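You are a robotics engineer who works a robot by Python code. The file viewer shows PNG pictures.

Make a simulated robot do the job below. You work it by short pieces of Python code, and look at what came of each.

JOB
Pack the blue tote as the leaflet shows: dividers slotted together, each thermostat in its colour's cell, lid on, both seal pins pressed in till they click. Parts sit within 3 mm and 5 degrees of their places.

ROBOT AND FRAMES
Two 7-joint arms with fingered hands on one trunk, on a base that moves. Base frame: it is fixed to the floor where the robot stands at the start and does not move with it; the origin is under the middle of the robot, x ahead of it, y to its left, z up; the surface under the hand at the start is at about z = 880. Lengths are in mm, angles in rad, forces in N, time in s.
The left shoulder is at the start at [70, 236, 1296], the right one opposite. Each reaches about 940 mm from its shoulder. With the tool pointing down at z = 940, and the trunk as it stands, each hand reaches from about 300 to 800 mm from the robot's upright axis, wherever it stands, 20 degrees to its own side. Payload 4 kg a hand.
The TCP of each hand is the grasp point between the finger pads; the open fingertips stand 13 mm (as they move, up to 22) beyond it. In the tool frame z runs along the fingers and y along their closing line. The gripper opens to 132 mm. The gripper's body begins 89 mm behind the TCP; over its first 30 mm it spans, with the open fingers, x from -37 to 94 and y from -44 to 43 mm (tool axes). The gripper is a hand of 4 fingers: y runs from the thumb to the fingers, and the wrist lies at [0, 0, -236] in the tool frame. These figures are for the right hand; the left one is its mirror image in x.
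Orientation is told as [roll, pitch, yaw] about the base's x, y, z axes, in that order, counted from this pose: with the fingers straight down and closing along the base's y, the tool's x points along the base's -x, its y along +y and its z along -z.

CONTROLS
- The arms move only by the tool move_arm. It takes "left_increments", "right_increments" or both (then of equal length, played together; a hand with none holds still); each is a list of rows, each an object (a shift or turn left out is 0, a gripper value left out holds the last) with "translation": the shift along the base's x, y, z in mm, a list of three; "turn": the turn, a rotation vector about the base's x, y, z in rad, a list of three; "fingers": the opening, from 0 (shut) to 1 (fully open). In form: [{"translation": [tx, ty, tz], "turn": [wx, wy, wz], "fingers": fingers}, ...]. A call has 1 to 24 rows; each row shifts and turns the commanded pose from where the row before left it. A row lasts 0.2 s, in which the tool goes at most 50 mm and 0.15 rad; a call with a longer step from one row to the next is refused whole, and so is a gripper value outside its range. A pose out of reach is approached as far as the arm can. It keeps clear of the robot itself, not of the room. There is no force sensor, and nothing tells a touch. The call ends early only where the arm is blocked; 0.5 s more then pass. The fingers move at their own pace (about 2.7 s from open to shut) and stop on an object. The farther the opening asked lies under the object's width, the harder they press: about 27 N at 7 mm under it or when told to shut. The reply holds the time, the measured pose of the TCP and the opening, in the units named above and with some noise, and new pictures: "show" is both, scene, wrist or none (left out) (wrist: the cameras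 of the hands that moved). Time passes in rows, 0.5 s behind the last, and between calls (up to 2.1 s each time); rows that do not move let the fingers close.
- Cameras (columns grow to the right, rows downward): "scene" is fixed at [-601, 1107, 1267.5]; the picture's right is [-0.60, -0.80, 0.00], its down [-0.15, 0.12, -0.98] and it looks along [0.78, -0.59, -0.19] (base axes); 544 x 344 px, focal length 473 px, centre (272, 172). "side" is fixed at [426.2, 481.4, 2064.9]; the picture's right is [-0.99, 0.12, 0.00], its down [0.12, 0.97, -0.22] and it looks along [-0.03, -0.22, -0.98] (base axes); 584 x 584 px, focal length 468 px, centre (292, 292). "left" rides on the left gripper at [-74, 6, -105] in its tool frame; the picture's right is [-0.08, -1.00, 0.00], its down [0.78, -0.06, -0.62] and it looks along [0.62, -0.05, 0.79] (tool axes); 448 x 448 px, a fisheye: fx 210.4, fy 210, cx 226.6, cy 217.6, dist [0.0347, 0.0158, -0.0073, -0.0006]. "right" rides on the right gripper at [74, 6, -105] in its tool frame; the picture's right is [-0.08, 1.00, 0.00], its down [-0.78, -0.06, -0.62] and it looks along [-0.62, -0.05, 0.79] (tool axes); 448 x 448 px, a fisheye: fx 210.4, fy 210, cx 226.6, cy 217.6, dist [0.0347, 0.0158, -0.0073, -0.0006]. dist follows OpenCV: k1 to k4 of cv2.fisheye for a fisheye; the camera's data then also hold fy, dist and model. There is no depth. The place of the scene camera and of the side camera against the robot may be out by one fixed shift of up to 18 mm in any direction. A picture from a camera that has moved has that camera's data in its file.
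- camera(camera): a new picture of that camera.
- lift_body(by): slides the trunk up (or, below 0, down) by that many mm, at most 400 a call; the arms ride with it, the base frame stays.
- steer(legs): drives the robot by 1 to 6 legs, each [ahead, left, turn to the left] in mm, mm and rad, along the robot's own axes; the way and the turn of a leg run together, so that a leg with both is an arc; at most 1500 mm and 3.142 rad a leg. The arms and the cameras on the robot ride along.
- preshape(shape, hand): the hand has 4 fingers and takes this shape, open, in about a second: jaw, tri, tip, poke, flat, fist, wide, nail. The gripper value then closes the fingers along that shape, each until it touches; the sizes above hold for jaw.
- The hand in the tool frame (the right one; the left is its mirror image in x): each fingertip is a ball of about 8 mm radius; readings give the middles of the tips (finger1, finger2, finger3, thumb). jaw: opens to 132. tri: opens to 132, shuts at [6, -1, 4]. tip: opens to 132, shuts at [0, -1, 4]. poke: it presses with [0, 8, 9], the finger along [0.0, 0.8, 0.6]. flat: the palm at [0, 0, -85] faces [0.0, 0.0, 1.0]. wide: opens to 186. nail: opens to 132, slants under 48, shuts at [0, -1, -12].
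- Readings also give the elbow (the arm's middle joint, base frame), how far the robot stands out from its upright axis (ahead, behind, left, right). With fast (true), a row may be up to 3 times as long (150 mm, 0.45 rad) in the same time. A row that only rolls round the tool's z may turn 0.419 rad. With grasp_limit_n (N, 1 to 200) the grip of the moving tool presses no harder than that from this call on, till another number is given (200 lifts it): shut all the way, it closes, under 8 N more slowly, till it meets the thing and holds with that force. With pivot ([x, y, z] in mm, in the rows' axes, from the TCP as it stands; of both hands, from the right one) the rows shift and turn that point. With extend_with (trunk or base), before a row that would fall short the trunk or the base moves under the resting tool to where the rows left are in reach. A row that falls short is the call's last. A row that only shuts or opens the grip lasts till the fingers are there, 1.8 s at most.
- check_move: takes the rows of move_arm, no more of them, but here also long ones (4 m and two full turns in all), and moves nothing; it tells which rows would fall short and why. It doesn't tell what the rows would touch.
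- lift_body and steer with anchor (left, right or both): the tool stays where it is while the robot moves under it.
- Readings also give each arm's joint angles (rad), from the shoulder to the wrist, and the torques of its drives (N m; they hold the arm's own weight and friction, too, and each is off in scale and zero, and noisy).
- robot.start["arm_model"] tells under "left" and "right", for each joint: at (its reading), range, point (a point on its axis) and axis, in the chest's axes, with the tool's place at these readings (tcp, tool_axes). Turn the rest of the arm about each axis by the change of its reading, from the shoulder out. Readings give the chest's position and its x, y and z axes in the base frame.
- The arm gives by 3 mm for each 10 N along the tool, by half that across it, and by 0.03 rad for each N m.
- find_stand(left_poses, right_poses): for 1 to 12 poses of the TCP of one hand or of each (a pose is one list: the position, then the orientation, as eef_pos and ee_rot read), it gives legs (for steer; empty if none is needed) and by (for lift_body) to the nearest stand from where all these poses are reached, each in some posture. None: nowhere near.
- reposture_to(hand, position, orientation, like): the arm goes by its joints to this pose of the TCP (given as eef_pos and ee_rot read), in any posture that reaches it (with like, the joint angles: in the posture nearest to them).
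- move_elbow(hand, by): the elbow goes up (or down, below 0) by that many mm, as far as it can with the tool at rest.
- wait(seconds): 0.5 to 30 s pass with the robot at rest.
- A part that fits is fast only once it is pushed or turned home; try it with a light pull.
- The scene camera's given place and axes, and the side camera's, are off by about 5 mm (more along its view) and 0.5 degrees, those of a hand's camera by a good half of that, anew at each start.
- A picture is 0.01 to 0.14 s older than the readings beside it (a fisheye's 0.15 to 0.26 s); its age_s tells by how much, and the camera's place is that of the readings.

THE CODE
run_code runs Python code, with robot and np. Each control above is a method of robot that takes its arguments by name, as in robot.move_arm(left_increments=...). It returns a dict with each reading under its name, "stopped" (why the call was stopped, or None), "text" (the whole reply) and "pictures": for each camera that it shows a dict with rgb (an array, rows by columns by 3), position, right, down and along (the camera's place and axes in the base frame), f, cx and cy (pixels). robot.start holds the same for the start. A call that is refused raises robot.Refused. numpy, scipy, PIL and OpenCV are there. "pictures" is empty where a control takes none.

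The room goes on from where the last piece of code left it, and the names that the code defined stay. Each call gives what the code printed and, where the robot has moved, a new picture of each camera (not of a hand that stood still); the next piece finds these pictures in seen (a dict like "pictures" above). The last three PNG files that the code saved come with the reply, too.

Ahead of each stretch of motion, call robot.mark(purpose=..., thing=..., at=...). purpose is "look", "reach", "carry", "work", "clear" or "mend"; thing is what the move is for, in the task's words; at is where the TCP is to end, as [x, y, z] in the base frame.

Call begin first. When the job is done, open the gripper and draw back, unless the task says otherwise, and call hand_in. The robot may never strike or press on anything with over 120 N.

Request:
begin()

```text
The code runs in /workdir/runs/start0.
clock: 0.0
left_eef_pos: [430.5, 452.6, 1147.1]
left_ee_rot: [-0.001, 0.0, 0.0]
left_opening: 131.7
left_shape: jaw
left_fingertips: [[-22.2, 73.3, 5.9], [-0.6, 74.8, 4.8], [23.6, 73.9, 5.5], [0.4, -76.1, 4.0]]
left_joint angles: [-0.171, 2.257, 0.162, 1.958, -1.229, 0.593, -2.531]
left_joint torques: [15.79, 9.62, 11.22, -3.99, -0.16, -0.08, 0.09]
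left_elbow: [138.2, 502.0, 1510.6]
right_eef_pos: [514.6, 90.9, 1097.9]
right_ee_rot: [0.0, 0.0, -0.001]
right_opening: 131.9
right_shape: jaw
right_fingertips: [[22.5, 74.4, 4.4], [-0.2, 74.2, 4.9], [-22.4, 74.1, 4.1], [0.2, -74.7, 4.0]]
right_joint angles: [2.018, -0.094, -1.824, 1.346, -1.384, 0.496, 1.431]
right_joint torques: [17.07, 4.94, 5.97, -2.15, -0.2, 0.11, -0.16]
right_elbow: [385.3, -171.3, 1438.1]
trunk travel left (down, up): [-775.0, 165.0]
robot x, y, heading: [2.0, -0.4, 0.002]
stands out: [561.0, 288.0, 587.0, 296.0]
chest position: [4.1, 2.7, 1295.2]
chest axes: [[1.0, 0.0, -0.0032], [0.0, 1.0, -0.002], [0.0032, 0.002, 1.0]]
at 0 s; pictures: scene, right, left, side
```

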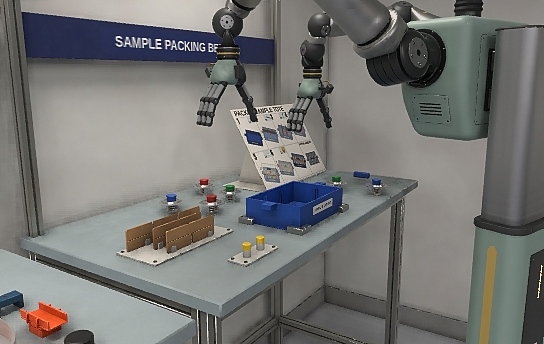

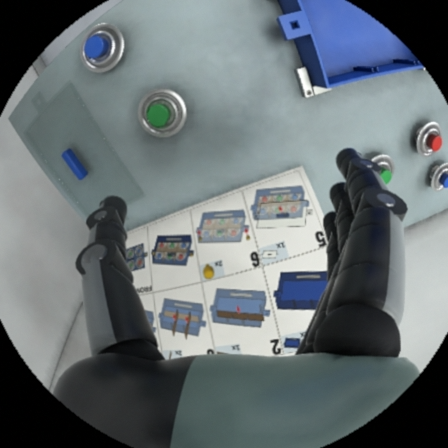

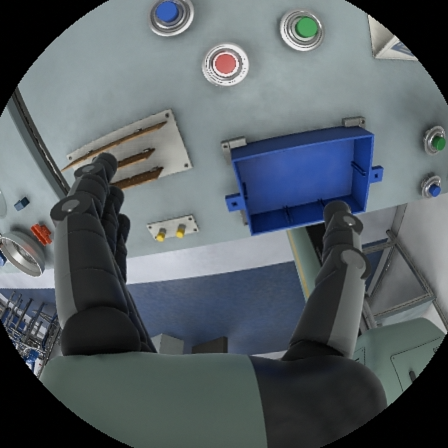

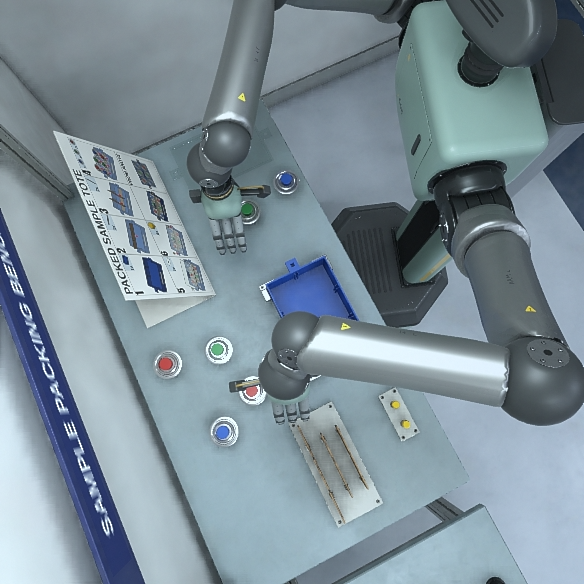

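```python
import numpy as np, cv2, os, json
from PIL import Image
print(robot.start.keys())
for k,v in robot.start['pictures'].items():
    print(k, {kk:(vv if kk!='rgb' else vv.shape) for kk,vv in v.items()})
print(json.dumps(robot.start['arm_model'],default=str))
print(os.getcwd(), os.listdir('.'))
def save(img,name,box=None,s=3):
    if box is not None:
        img=img[box[1]:box[3],box[0]:box[2]]
    im=cv2.resize(np.ascontiguousarray(img),None,fx=s,fy=s,interpolation=cv2.INTER_CUBIC)
    Image.fromarray(im).save(name)
P0=robot.start['pictures']
save(P0['right']['rgb'][::-1,::-1],'a.png',(100,70,360,300),5)
save(P0['side']['rgb'],'b.png',(40,110,240,340),5)
save(P0['scene']['rgb'],'c.png',(100,90,420,290),4)
```

```text
dict_keys(['stopped', 'text', 'clock', 'left_eef_pos', 'left_ee_rot', 'left_opening', 'left_shape', 'left_fingertips', 'left_joint angles', 'left_joint torques', 'left_elbow', 'right_eef_pos', 'right_ee_rot', 'right_opening', 'right_shape', 'right_fingertips', 'right_joint angles', 'right_joint torques', 'right_elbow', 'trunk travel left (down, up)', 'robot x, y, heading', 'stands out', 'chest position', 'chest axes', 'pictures', 'arm_model'])
scene {'position': array([-601. , 1107. , 1267.5]), 'right': array([-0.6015, -0.7989,  0.    ]), 'down': array([-0.1546,  0.1164, -0.9811]), 'along': array([ 0.7838, -0.5901, -0.1935]), 'f': 472.6, 'cx': 272.0, 'cy': 172.0, 'age_s': 0.03, 'rgb': (344, 544, 3)}
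right {'position': array([ 440.8,   96.2, 1204.9]), 'right': array([ 0.0771,  0.997 , -0.0013]), 'down': array([ 0.786 , -0.0599,  0.6154]), 'along': array([ 0.6136, -0.0485, -0.7881]), 'f': 210.4, 'cx': 226.6, 'cy': 217.6, 'fy': 210.0, 'dist': array([ 0.0347,  0.0158, -0.0073, -0.0006]), 'model': 'fisheye', 'age_s': 0.228, 'rgb': (448, 448, 3)}
left {'position': array([ 504. ,  458.9, 1252.5]), 'right': array([ 7.590e-02, -9.971e-01,  8.000e-04]), 'down': array([-0.7846, -0.0592,  0.6171]), 'along': array([-0.6153, -0.0474, -0.7869]), 'f': 210.4, 'cx': 226.6, 'cy': 217.6, 'fy': 210.0, 'dist': array([ 0.0347,  0.0158, -0.0073, -0.0006]), 'model': 'fisheye', 'age_s': 0.214, 'rgb': (448, 448, 3)}
side {'position': array([ 426.2,  481.4, 2064.9]), 'right': array([-0.9927,  0.1203,  0.    ]), 'down': array([ 0.1174,  0.9684, -0.2199]), 'along': array([-0.0265, -0.2183, -0.9755]), 'f': 468.3, 'cx': 292.0, 'cy': 292.0, 'age_s': 0.04, 'rgb': (584, 584, 3)}
{"left": {"at": [-0.17017, 2.25689, 0.16301, 1.95774, -1.22941, 0.59411, -2.52985], "range": [[-1.15192, 2.96706], [-0.40143, 2.56563], [-2.56563, 2.56563], [0.03491, 2.51327], [-1.46608, 1.46608], [-2.00713, 2.00713], [-3.00197, 3.00197]], "point": [[65.8, 159.6, 0.8], [65.8, 232.9, 1.0], [76.8, 313.4, 66.2], [133.6, 498.0, 217.2], [395.2, 410.9, 158.2], [420.8, 447.1, 93.5], [421.1, 447.2, 38.5]], "axis": [[0.0, -1.0, -0.002], [0.9861, 0.0003, -0.1662], [-0.1053, -0.7725, -0.6262], [0.0331, 0.6267, -0.7786], [-0.4726, -0.6766, -0.5647], [-0.8187, 0.5742, -0.0027], [-0.0056, -0.0033, 1.0]], "slides": [false, false, false, false, false, false, false], "tcp": [422.1, 447.8, -142.9], "tool_axes": [[-1.0, -0.0001, -0.0056], [-0.0001, 1.0, 0.0032], [0.0056, 0.0033, -1.0]]}, "right": {"at": [2.01708, -0.09495, -1.82335, 1.34617, -1.3837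, 0.49602, 1.43169], "range": [[-1.15192, 2.96706], [-0.40143, 2.56563], [-2.56563, 2.56563], [0.03491, 2.51327], [-1.46608, 1.46608], [-2.00713, 2.00713], [-3.00197, 3.00197]], "point": [[65.8, -164.9, 0.2], [65.8, -238.2, 0.0], [159.3, -228.4, 45.1], [378.1, -175.3, 142.1], [468.4, 90.1, 112.3], [505.8, 85.1, 43.5], [506.1, 85.3, -11.5]], "axis": [[0.0, -1.0, -0.002], [0.4344, 0.0018, -0.9007], [0.8966, 0.0939, 0.4327], [-0.442, 0.247, 0.8624], [0.8684, -0.1233, 0.4804], [0.1388, 0.9903, 0.0033], [0.0055, 0.0025, -1.0]], "slides": [false, false, false, false, false, false, false], "tcp": [507.1, 85.7, -192.9], "tool_axes": [[-1.0, 0.0001, -0.0055], [0.0001, 1.0, 0.0025], [0.0055, 0.0025, -1.0]]}}
/workdir/runs/start0 ['now.json', '.link', '.new', '.mark', '.shown', 'printed.txt', 'pics']
at 0 s; pictures: a.png, b.png, c.png
```

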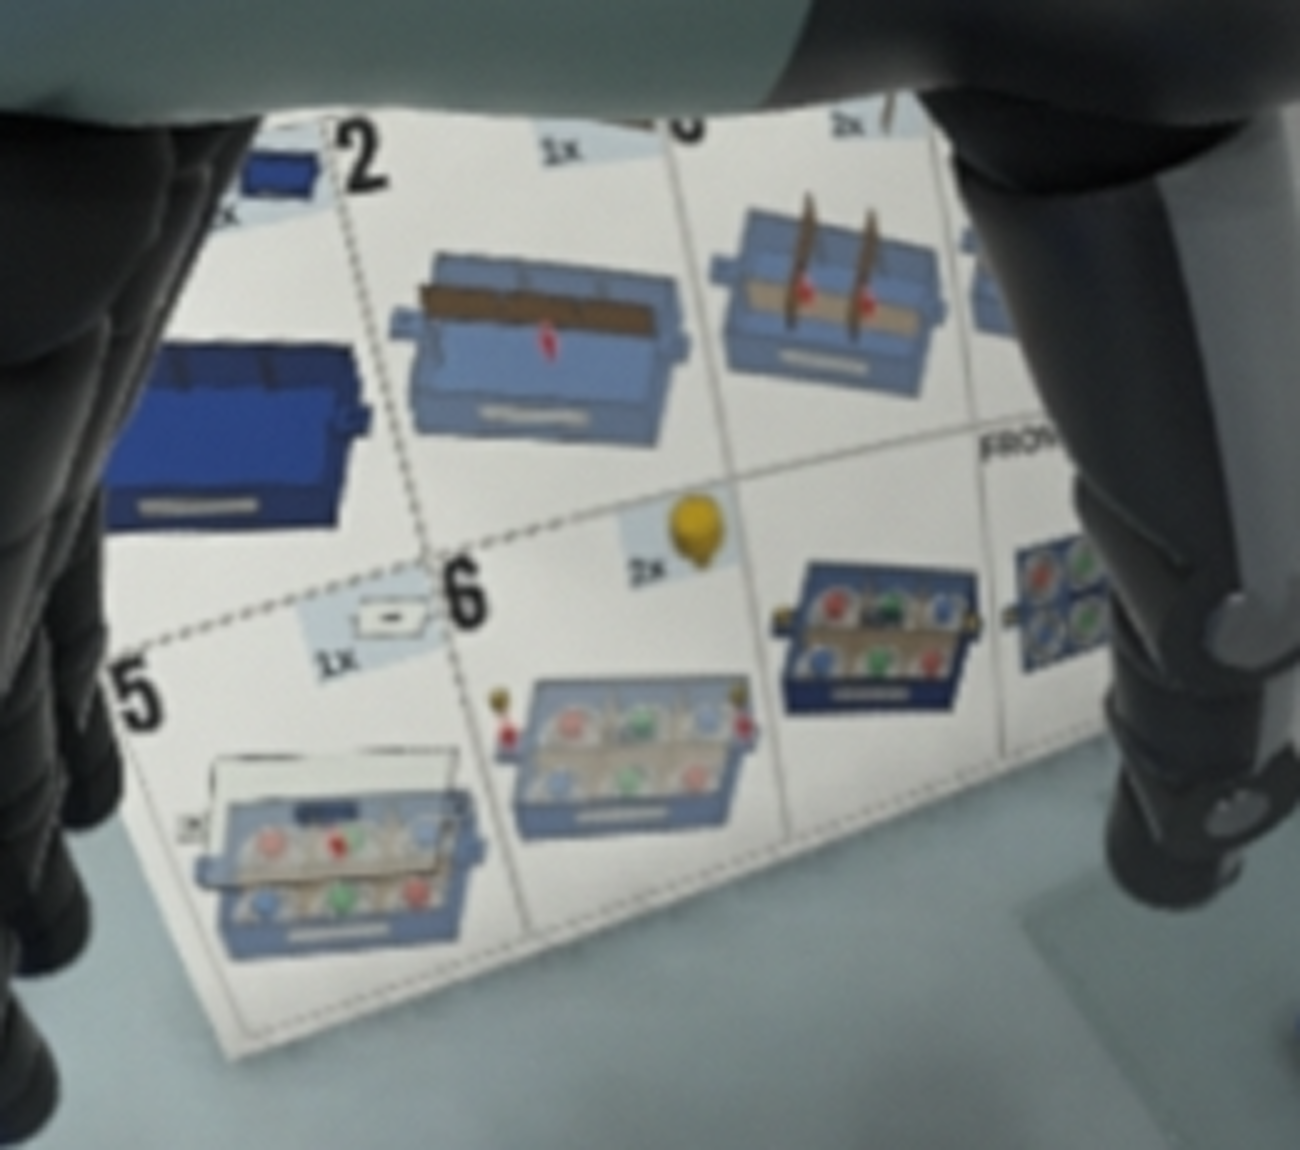

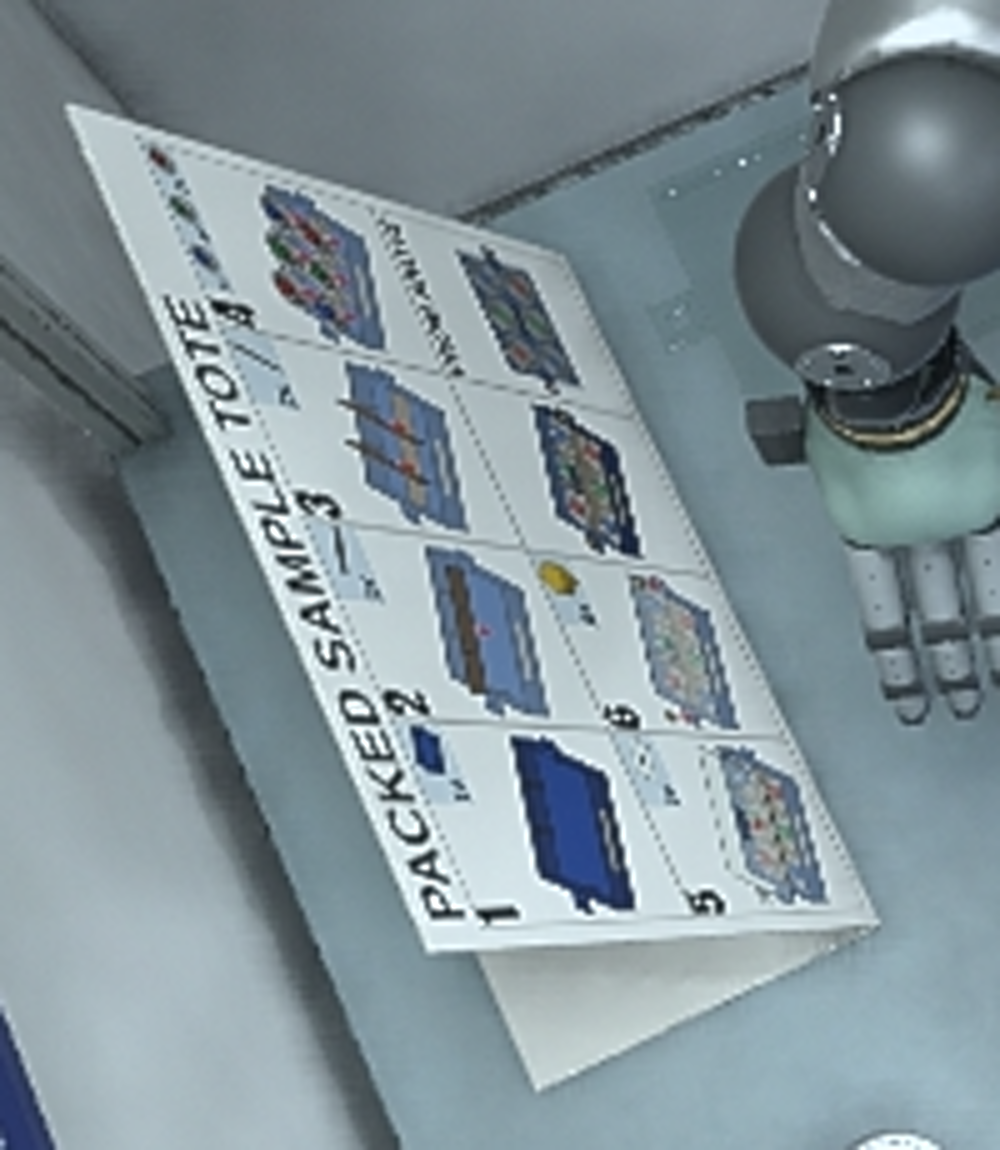

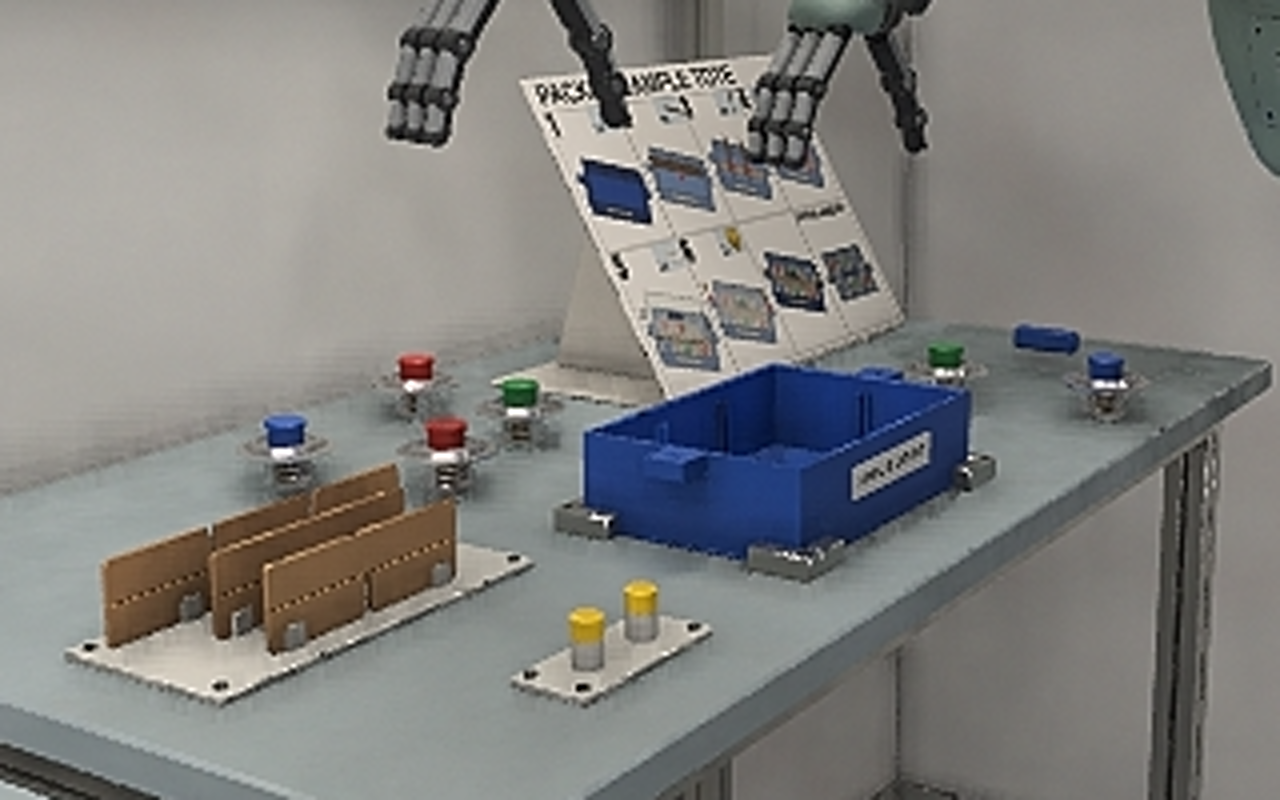

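```python
def grab(cam,n=6):
    ps=[robot.camera(camera=cam) for _ in range(n)]
    ps=[p['pictures'][cam] for p in ps]
    d=dict(ps[-1]); d['rgb']=np.clip(np.mean([p['rgb'].astype(float) for p in ps],0)+.5,0,255).astype(np.uint8)
    for k in ('position','right','down','along'):
        d[k]=np.mean([p[k] for p in ps],0)
    return d
r=robot.camera(camera='side'); print(r['text'])
A={c:grab(c,10) for c in ('scene','side','left','right')}
print(robot.camera(camera='side')['text'])
save(A['side']['rgb'],'a.png',(140,310,440,540),5)
save(A['left']['rgb'],'b.png',(50,0,448,260),4)
save(A['right']['rgb'],'c.png',(0,0,448,260),3.5)
```

```text
taken
taken
at 0 s; pictures: a.png, b.png, c.png
```

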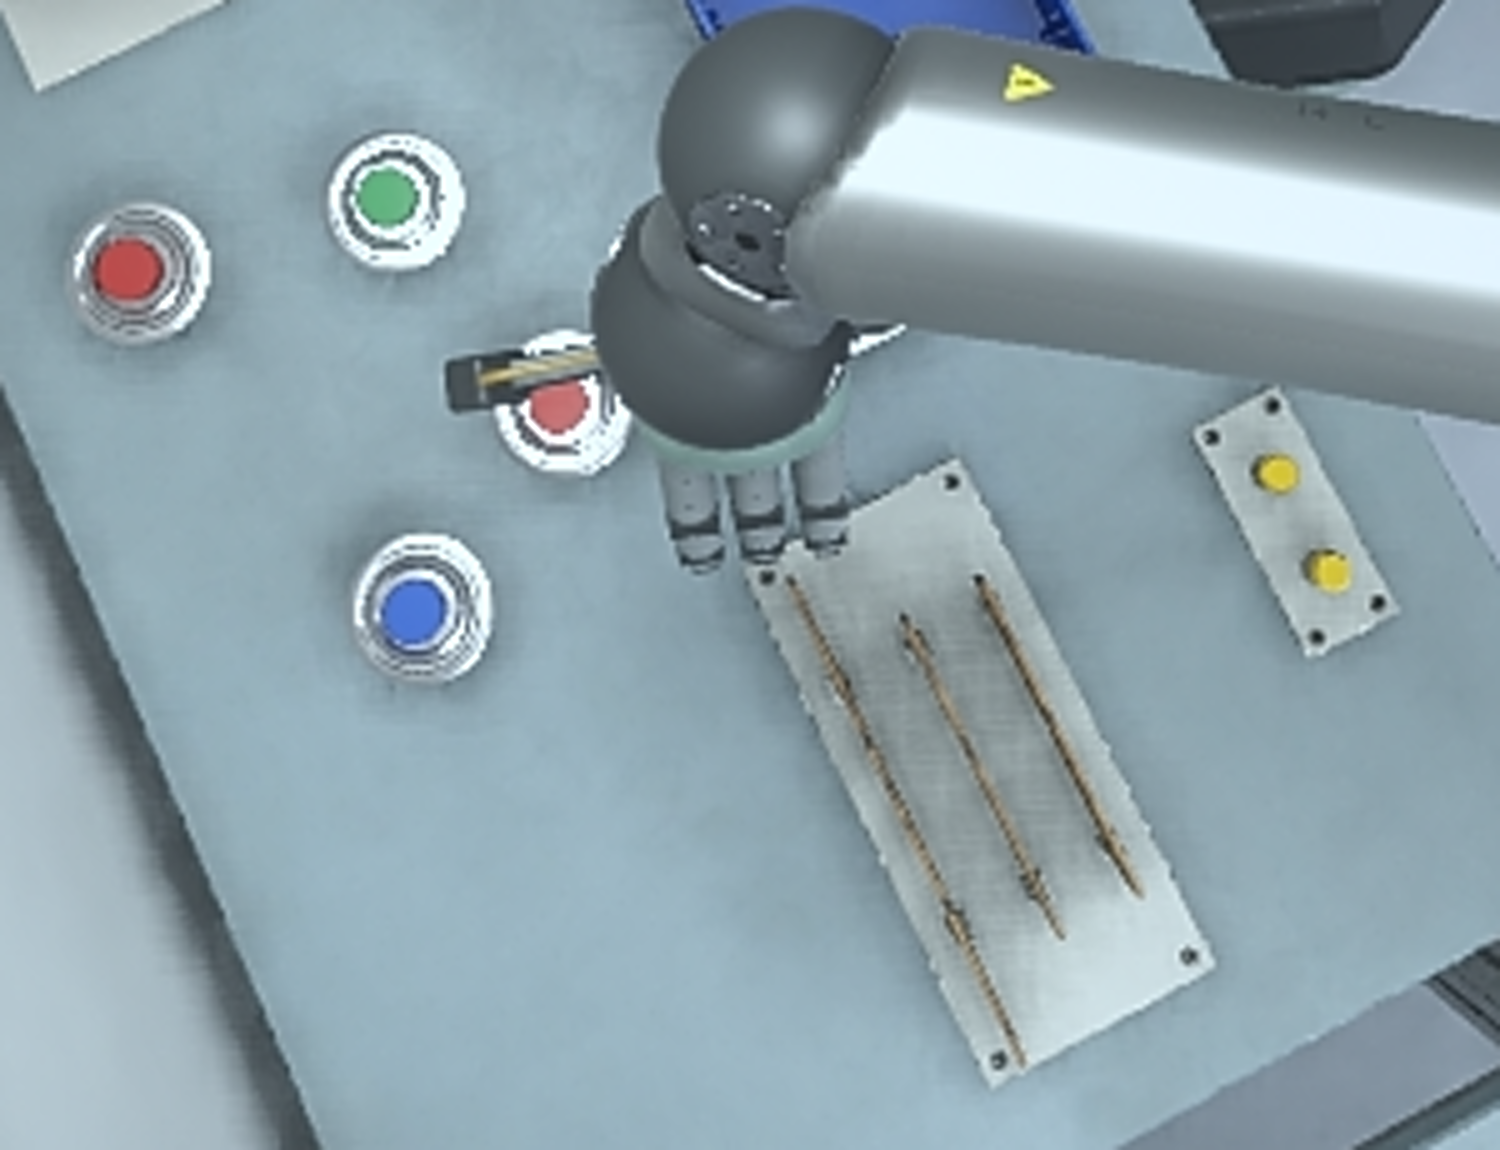

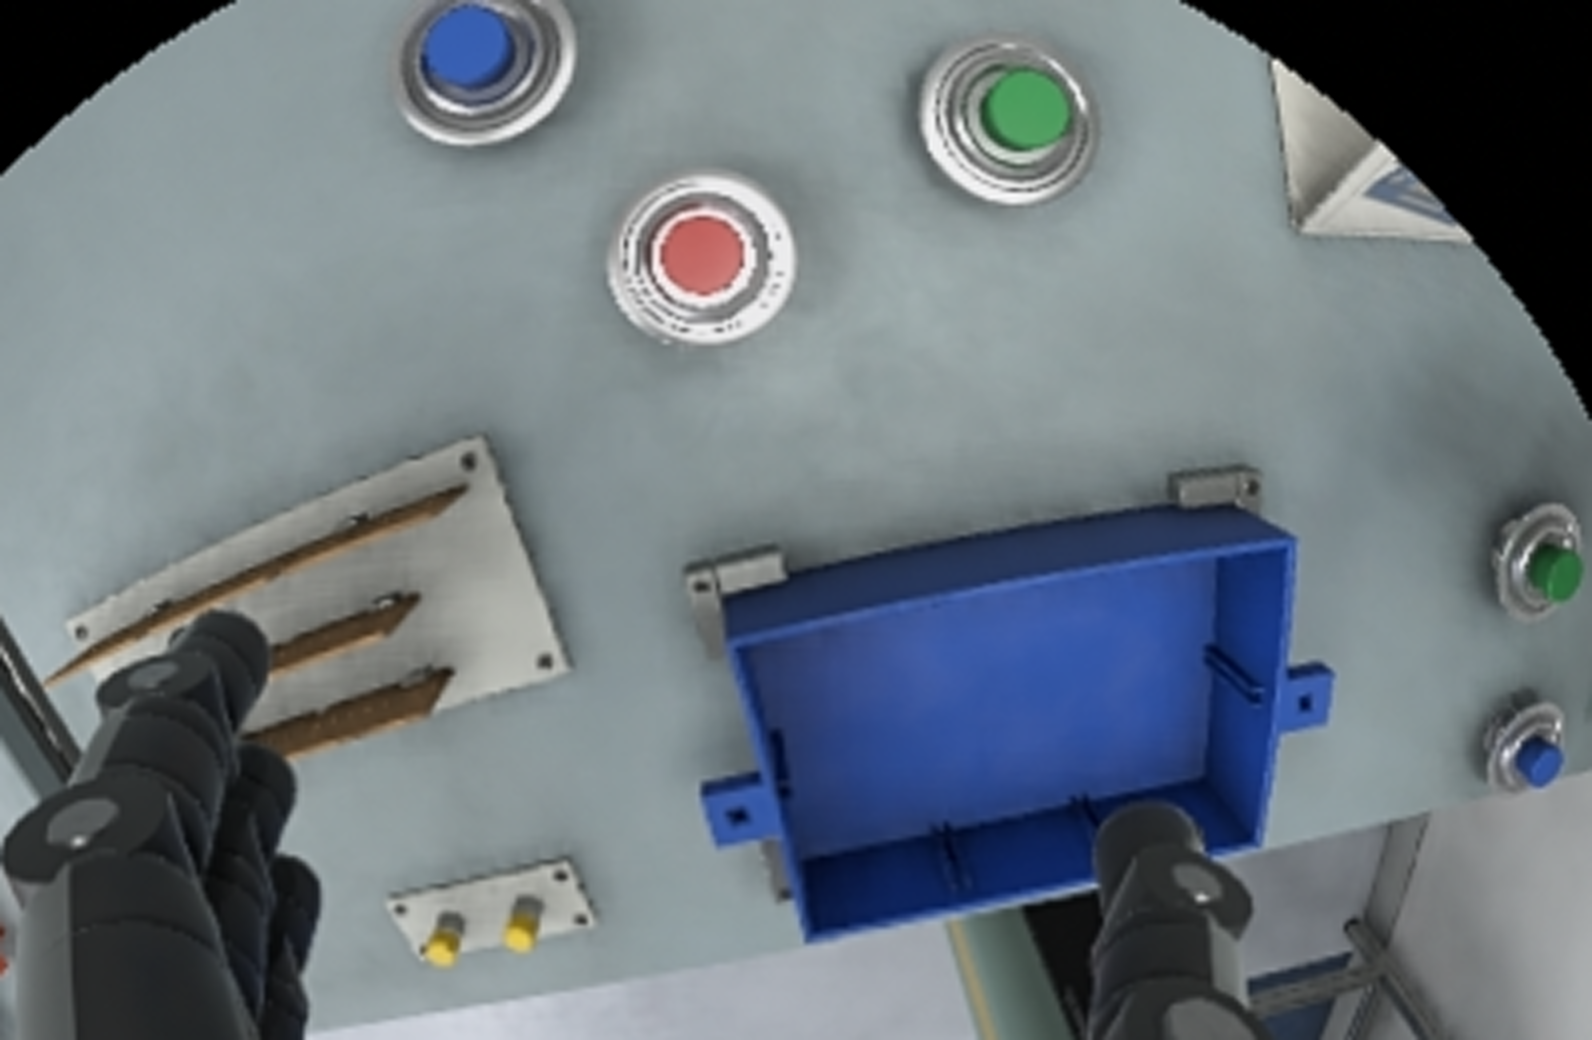

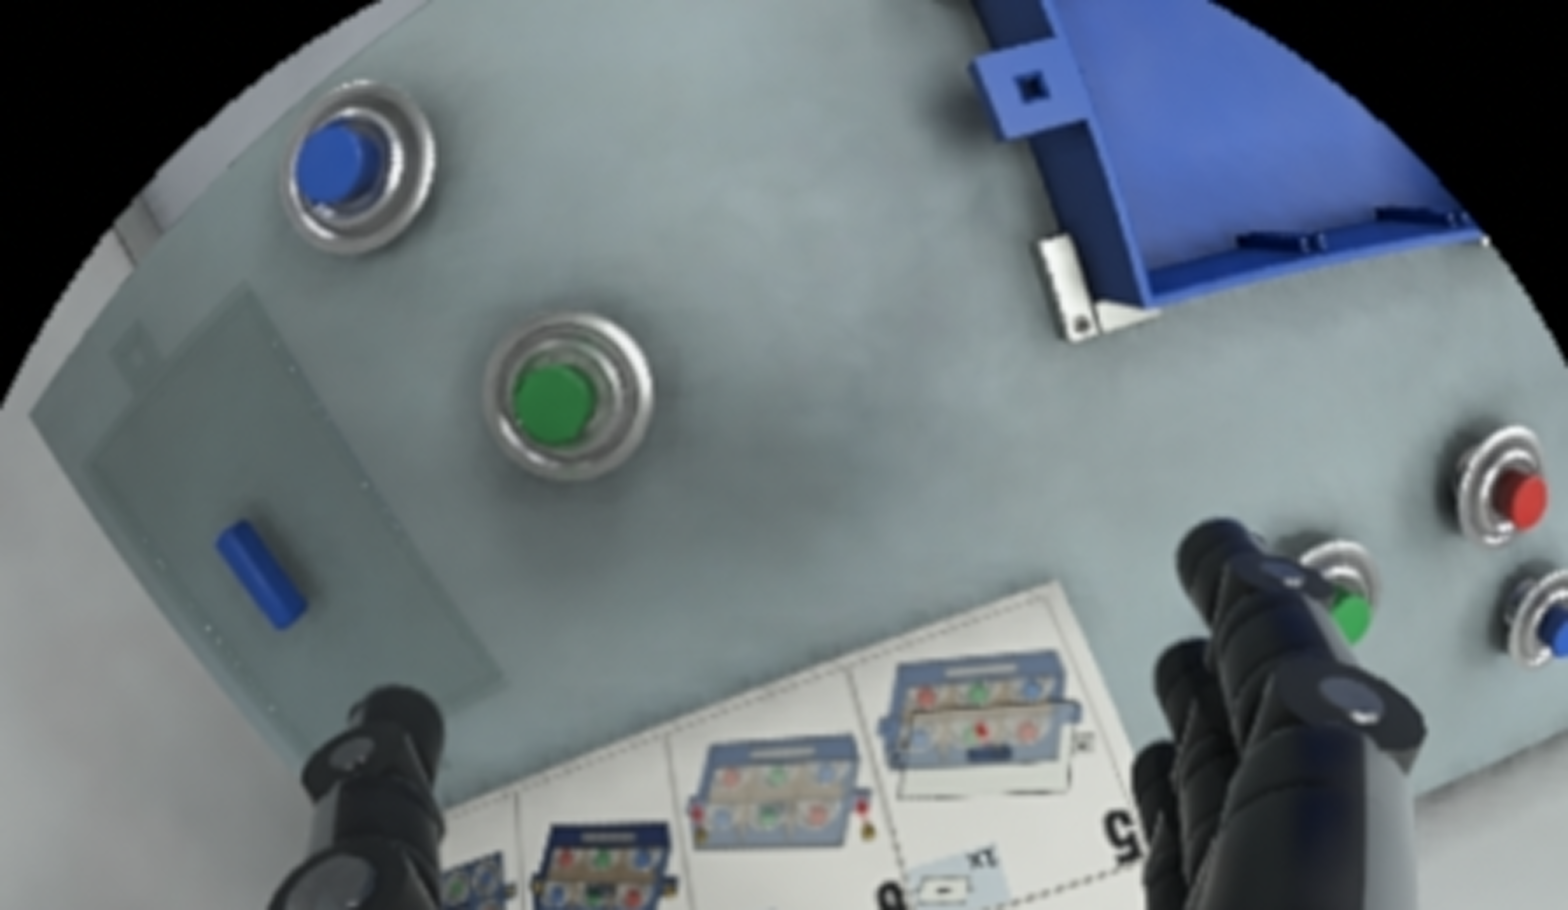

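```python
from scipy.optimize import least_squares
from scipy.spatial.transform import Rotation as Rot
def Rm(c): 
    M=np.array([c['right'],c['down'],c['along']],float)
    u,s,vt=np.linalg.svd(M); return u@vt
def proj(c,P):
    P=np.asarray(P,float); q=(P-c['position'])@Rm(c).T
    if c.get('model')=='fisheye':
        r=np.hypot(q[...,0],q[...,1])+1e-12; th=np.arctan2(r,q[...,2]); k=c['dist']
        td=th*(1+k[0]*th**2+k[1]*th**4+k[2]*th**6+k[3]*th**8)
        return np.stack([c['cx']+c['f']*td*q[...,0]/r,c['cy']+c['fy']*td*q[...,1]/r],-1)
    return np.stack([c['cx']+c['f']*q[...,0]/q[...,2],c['cy']+c['f']*q[...,1]/q[...,2]],-1)
def ray(c,uv):
    u,v=uv
    if c.get('model')=='fisheye':
        x=(u-c['cx'])/c['f']; y=(v-c['cy'])/c['fy']; td=np.hypot(x,y); k=c['dist']; th=td
        for _ in range(20):
            th-= (th*(1+k[0]*th**2+k[1]*th**4+k[2]*th**6+k[3]*th**8)-td)/(1+3*k[0]*th**2+5*k[1]*th**4+7*k[2]*th**6+9*k[3]*th**8)
        d=np.array([np.sin(th)*x/td,np.sin(th)*y/td,np.cos(th)])
    else:
        d=np.array([(u-c['cx'])/c['f'],(v-c['cy'])/c['f'],1.]); d/=np.linalg.norm(d)
    return Rm(c).T@d
def onz(c,uv,z):
    d=ray(c,uv); return c['position']+d*(z-c['position'][2])/d[2]
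def tri(obs):
    Aa=np.zeros((3,3)); b=np.zeros(3)
    for c,uv in obs:
        d=ray(c,uv); M=np.eye(3)-np.outer(d,d); Aa+=M; b+=M@c['position']
    P=np.linalg.solve(Aa,b)
    return P,[np.round(proj(c,P)-uv,1).tolist() for c,uv in obs]
def crop(c,name,box,s,pts=None,lines=None,grid=10,gain=None):
    img=c['rgb'][box[1]:box[3],box[0]:box[2]]
    if gain is not None: img=(255*(img/255.)**gain).astype(np.uint8)
    im=cv2.resize(np.ascontiguousarray(img),None,fx=s,fy=s,interpolation=cv2.INTER_CUBIC)
    T=lambda uv:(int(round(((uv[0]-box[0])+.5)*s-.5)),int(round(((uv[1]-box[1])+.5)*s-.5)))
    if grid:
        for u in range((box[0]//grid+1)*grid,box[2],grid):
            x=T((u,0))[0]; cv2.line(im,(x,0),(x,8),(255,255,0),1); cv2.putText(im,str(u),(x-12,20),0,.4,(255,255,0),1)
        for v in range((box[1]//grid+1)*grid,box[3],grid):
            y=T((0,v))[1]; cv2.line(im,(0,y),(8,y),(255,255,0),1); cv2.putText(im,str(v),(10,y+4),0,.4,(255,255,0),1)
    if pts is not None:
        for p in pts:
            cv2.drawMarker(im,T(proj(c,p)),(255,0,255),cv2.MARKER_CROSS,9,1)
    if lines is not None:
        for a,b in lines:
            q=proj(c,np.linspace(a,b,12))
            cv2.polylines(im,[np.array([T(x) for x in q],np.int32)],False,(255,255,0),1,cv2.LINE_AA)
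    Image.fromarray(im).save(name)
def px(box,s,x,y): return np.array([box[0]+(x+.5)/s-.5,box[1]+(y+.5)/s-.5])
S=lambda x,y:px((140,310),5,x,y); L=lambda x,y:px((50,0),4,x,y); Rr=lambda x,y:px((0,0),3.5,x,y); C=lambda x,y:px((100,90),4,x,y)
sc,sd,cl,cr=A['scene'],A['side'],A['left'],A['right']
np.set_printoptions(precision=1,suppress=True)
F={'blueL':[(sd,S(413,612)),(cl,L(466,43)),(sc,C(285,420))],
'redN':[(sd,S(558,403)),(cl,L(702,255)),(sc,C(446,424)),(cr,Rr(1526,503))],
'greenL':[(sd,S(388,196)),(cl,L(1029,108)),(sc,C(519,383)),(cr,Rr(1350,620))],
'redF':[(sd,S(127,270)),(sc,C(415,358))],
'greenR':[(cl,L(1561,576)),(sc,C(945,347)),(cr,Rr(551,405))],
'blueR':[(cl,L(1543,764)),(sc,C(1105,357)),(cr,Rr(329,164))],
'pinA':[(sd,S(1279,474)),(cl,L(519,937)),(sc,C(641,587))],
'pinB':[(sd,S(1331,572)),(cl,L(441,952)),(sc,C(587,613))],
'toteFL':[(cl,L(727,640)),(sc,C(585,432))],
'toteFR':[(cl,L(1296,538)),(sc,C(775,365)),(cr,Rr(1146,308))],
'toteNR':[(cl,L(1260,846)),(sc,C(970,389))],
'toteNL':[(cl,L(807,941)),(sc,C(801,466))],
'holeR':[(cl,L(1305,703)),(cr,Rr(1031,87))],
'longR':[(cl,L(467,487)),(sd,S(790,578)),(sc,C(396,464))],
'longL':[(cl,L(46,684)),(sd,S(1023,1066)),(sc,C(104,562))],
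'rackhole':[(cl,L(468,460)),(sd,S(767,578))],
'rackhole2':[(cl,L(544,661)),(sd,S(952,482)),(sc,C(514,558))],
'rackhole3':[(cl,L(81,632)),(sd,S(999,1059)),(sc,C(90,647))],
'handle':[(cr,Rr(259,577)),(sc,C(1046,332))],
}
for k,v in F.items(): print(k,*tri(v))
a=robot.camera(camera='left')['pictures']['left']; b=robot.camera(camera='left')['pictures']['left']
print(np.std(a['rgb'].astype(float)-b['rgb']),a['position'],b['position'],a['along']*1000,b['along']*1000)
```

```text
blueL [597.3 546.4 945.2] [[-0.9, 3.6], [-2.4, -2.1], [4.4, 0.7]]
redN [521.2 460.3 939.7] [[-0.4, 3.2], [1.2, -0.2], [4.4, 2.4], [3.1, 4.4]]
greenL [591.  355.8 941.7] [[-0.0, 3.8], [2.1, -0.3], [4.3, 2.3], [2.9, 5.4]]
redF [719.6 376.9 949.3] [[-2.0, 4.2], [3.3, 0.0]]
greenR [483.5  18.4 948.2] [[3.1, 2.1], [2.2, 1.4], [8.6, 3.8]]
blueR [377.7 -47.7 950. ] [[2.7, 2.4], [0.6, 1.2], [5.8, 1.4]]
pinA [194.2 533.6 930. ] [[-2.8, 3.6], [1.1, 2.3], [2.8, 0.7]]
pinB [177.7 579.9 929.4] [[-3.0, 3.4], [0.8, 2.4], [3.0, 0.9]]
toteFL [388.3 444.5 965.9] [[-1.1, -0.8], [0.7, -0.2]]
toteFR [459.8 218.5 961.2] [[2.0, 1.1], [2.6, 2.2], [7.2, 6.3]]
toteNR [314.4 174.1 967.6] [[1.0, 1.2], [-0.7, 0.9]]
toteNL [240.4 391.  965.1] [[0.6, 0.6], [-0.5, 0.4]]
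holeR [383.9 173.2 948.7] [[-0.4, 1.1], [-0.3, 1.8]]
longR [431.3 547.9 948.9] [[-4.8, 3.2], [-4.3, 2.2], [4.8, 1.0]]
longL [350.6 768.2 946.8] [[-2.0, 1.8], [-2.4, 3.2], [4.9, 1.9]]
rackhole [434.7 548.5 905.3] [[1.8, 1.9], [-1.2, 1.4]]
rackhole2 [344.6 519.7 905.8] [[0.5, 1.5], [-2.4, 3.6], [3.2, 0.2]]
rackhole3 [357.7 776.4 899.8] [[-1.4, 1.4], [-2.3, 3.4], [4.7, 1.5]]
handle [ 525.2 -144.4  941.4] [[3.0, 0.8], [1.3, -0.6]]
3.2592904301605117 [ 504.   458.9 1252.5] [ 504.   458.9 1252.5] [-615.3  -47.4 -786.9] [-615.3  -47.4 -786.9]
at 0 s; pictures: none, as the robot has not moved
```

```python
crop(cl,'a.png',(210,105,395,245),8,gain=0.7)
crop(sc,'b.png',(230,170,360,245),11,gain=0.7)
crop(sc,'c.png',(110,195,285,272),9,gain=0.8)
```

```text
at 0 s; pictures: a.png, b.png, c.png
```

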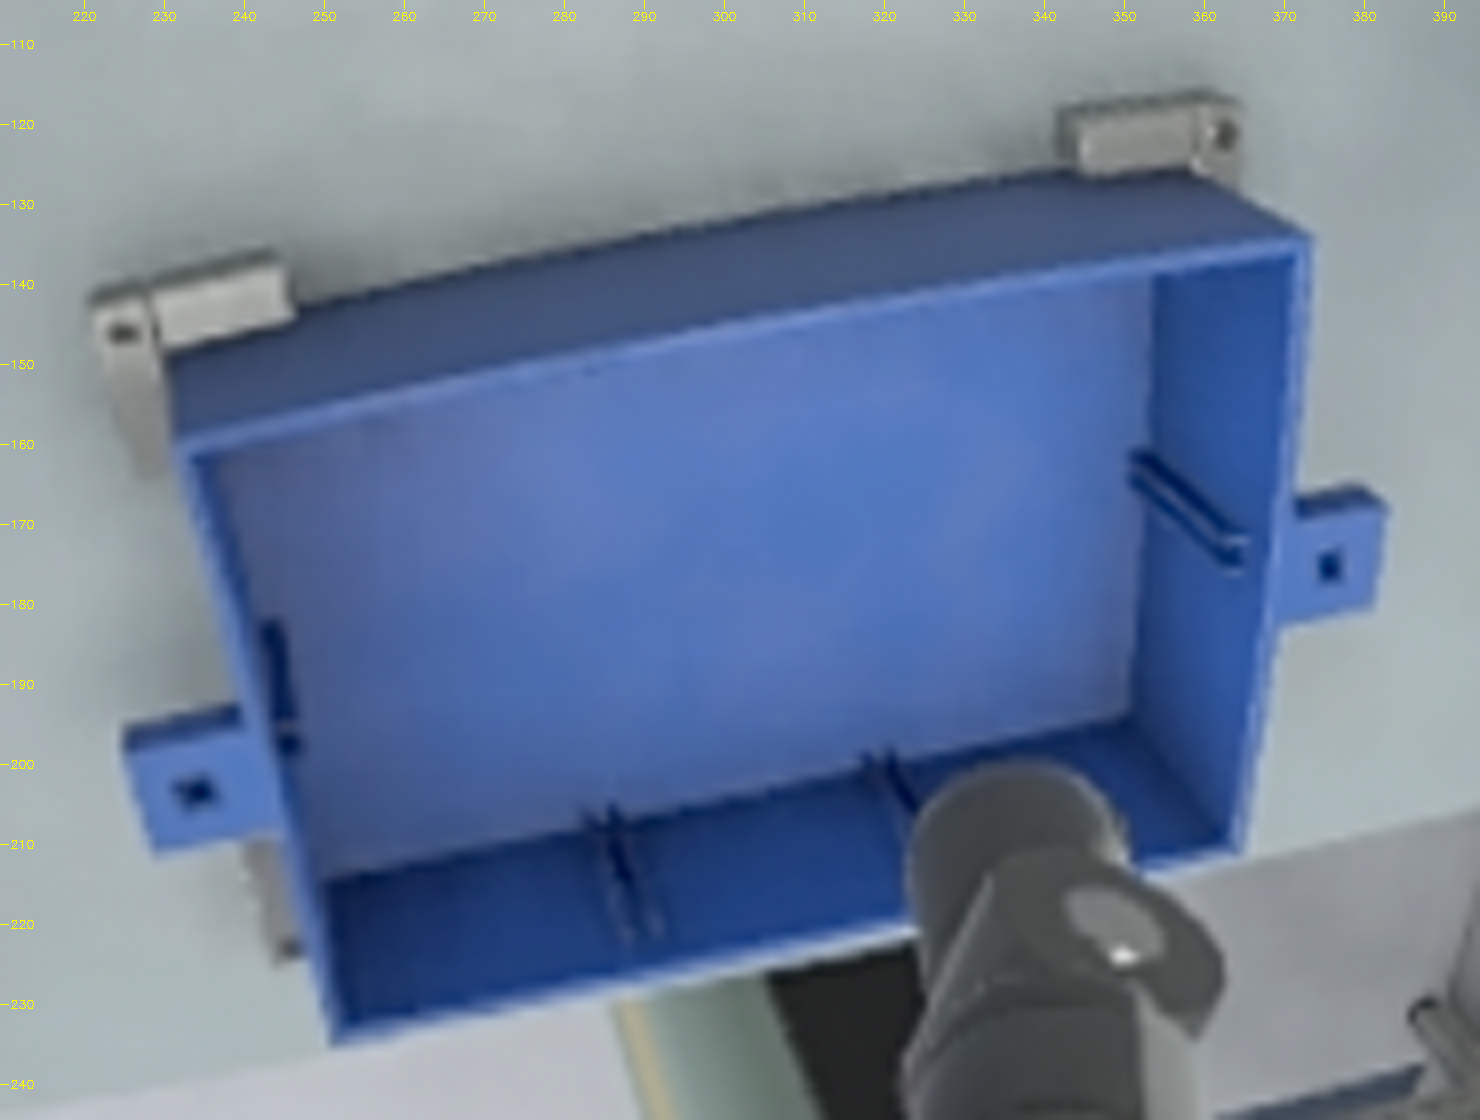

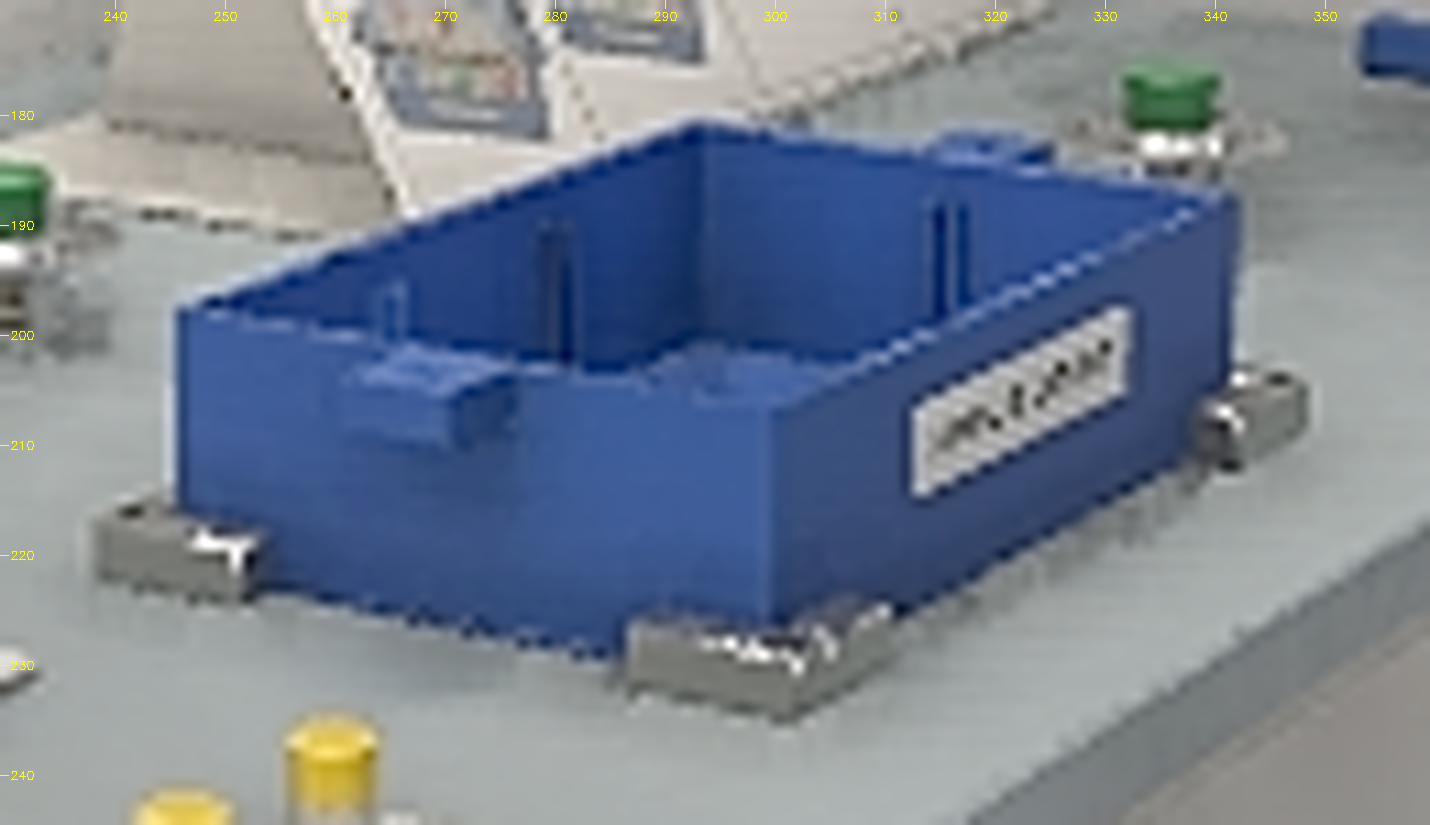

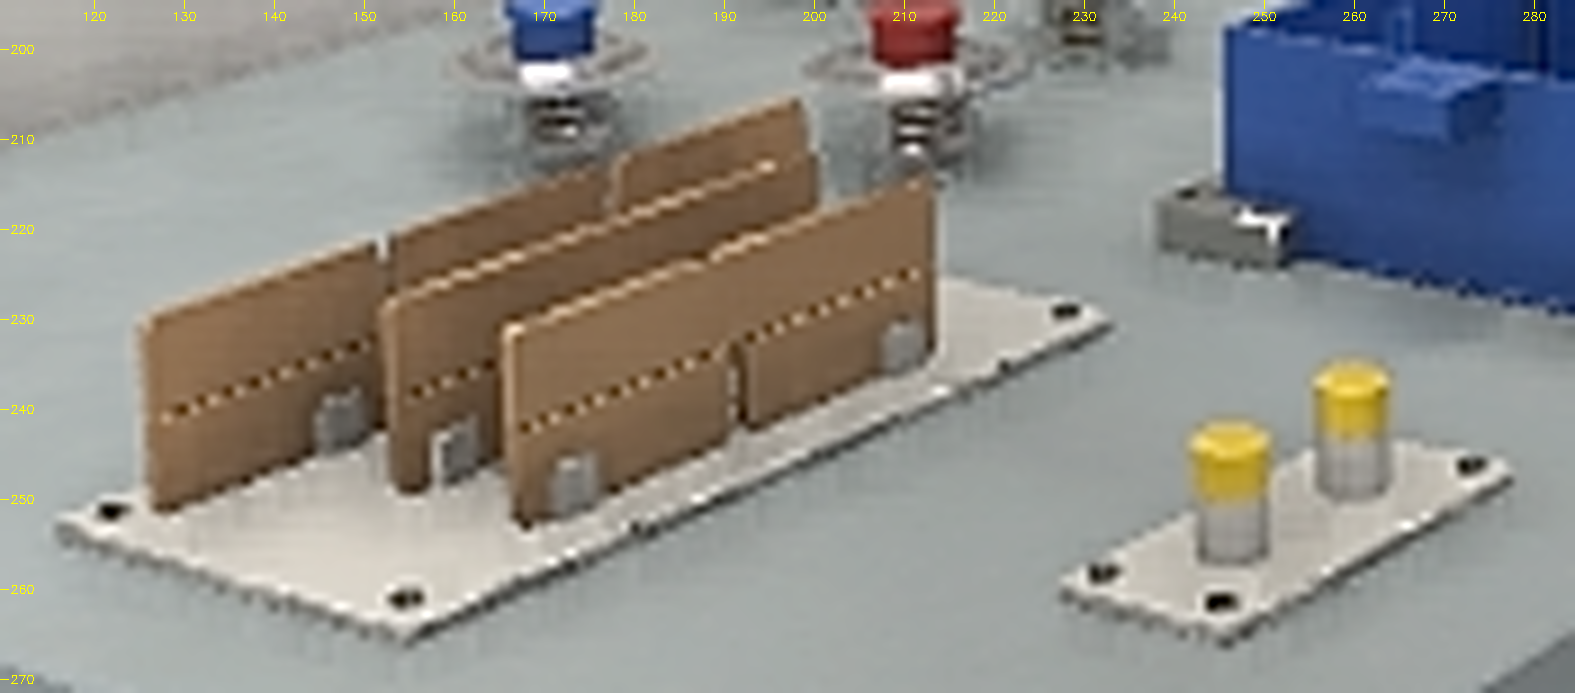

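```python
crop(sd,'a.png',(250,240,370,330),11,gain=0.7)
crop(sd,'b.png',(160,110,320,240),9)
crop(sc,'c.png',(150,165,260,225),13,gain=0.8)
```

```text
at 0 s; pictures: a.png, b.png, c.png
```

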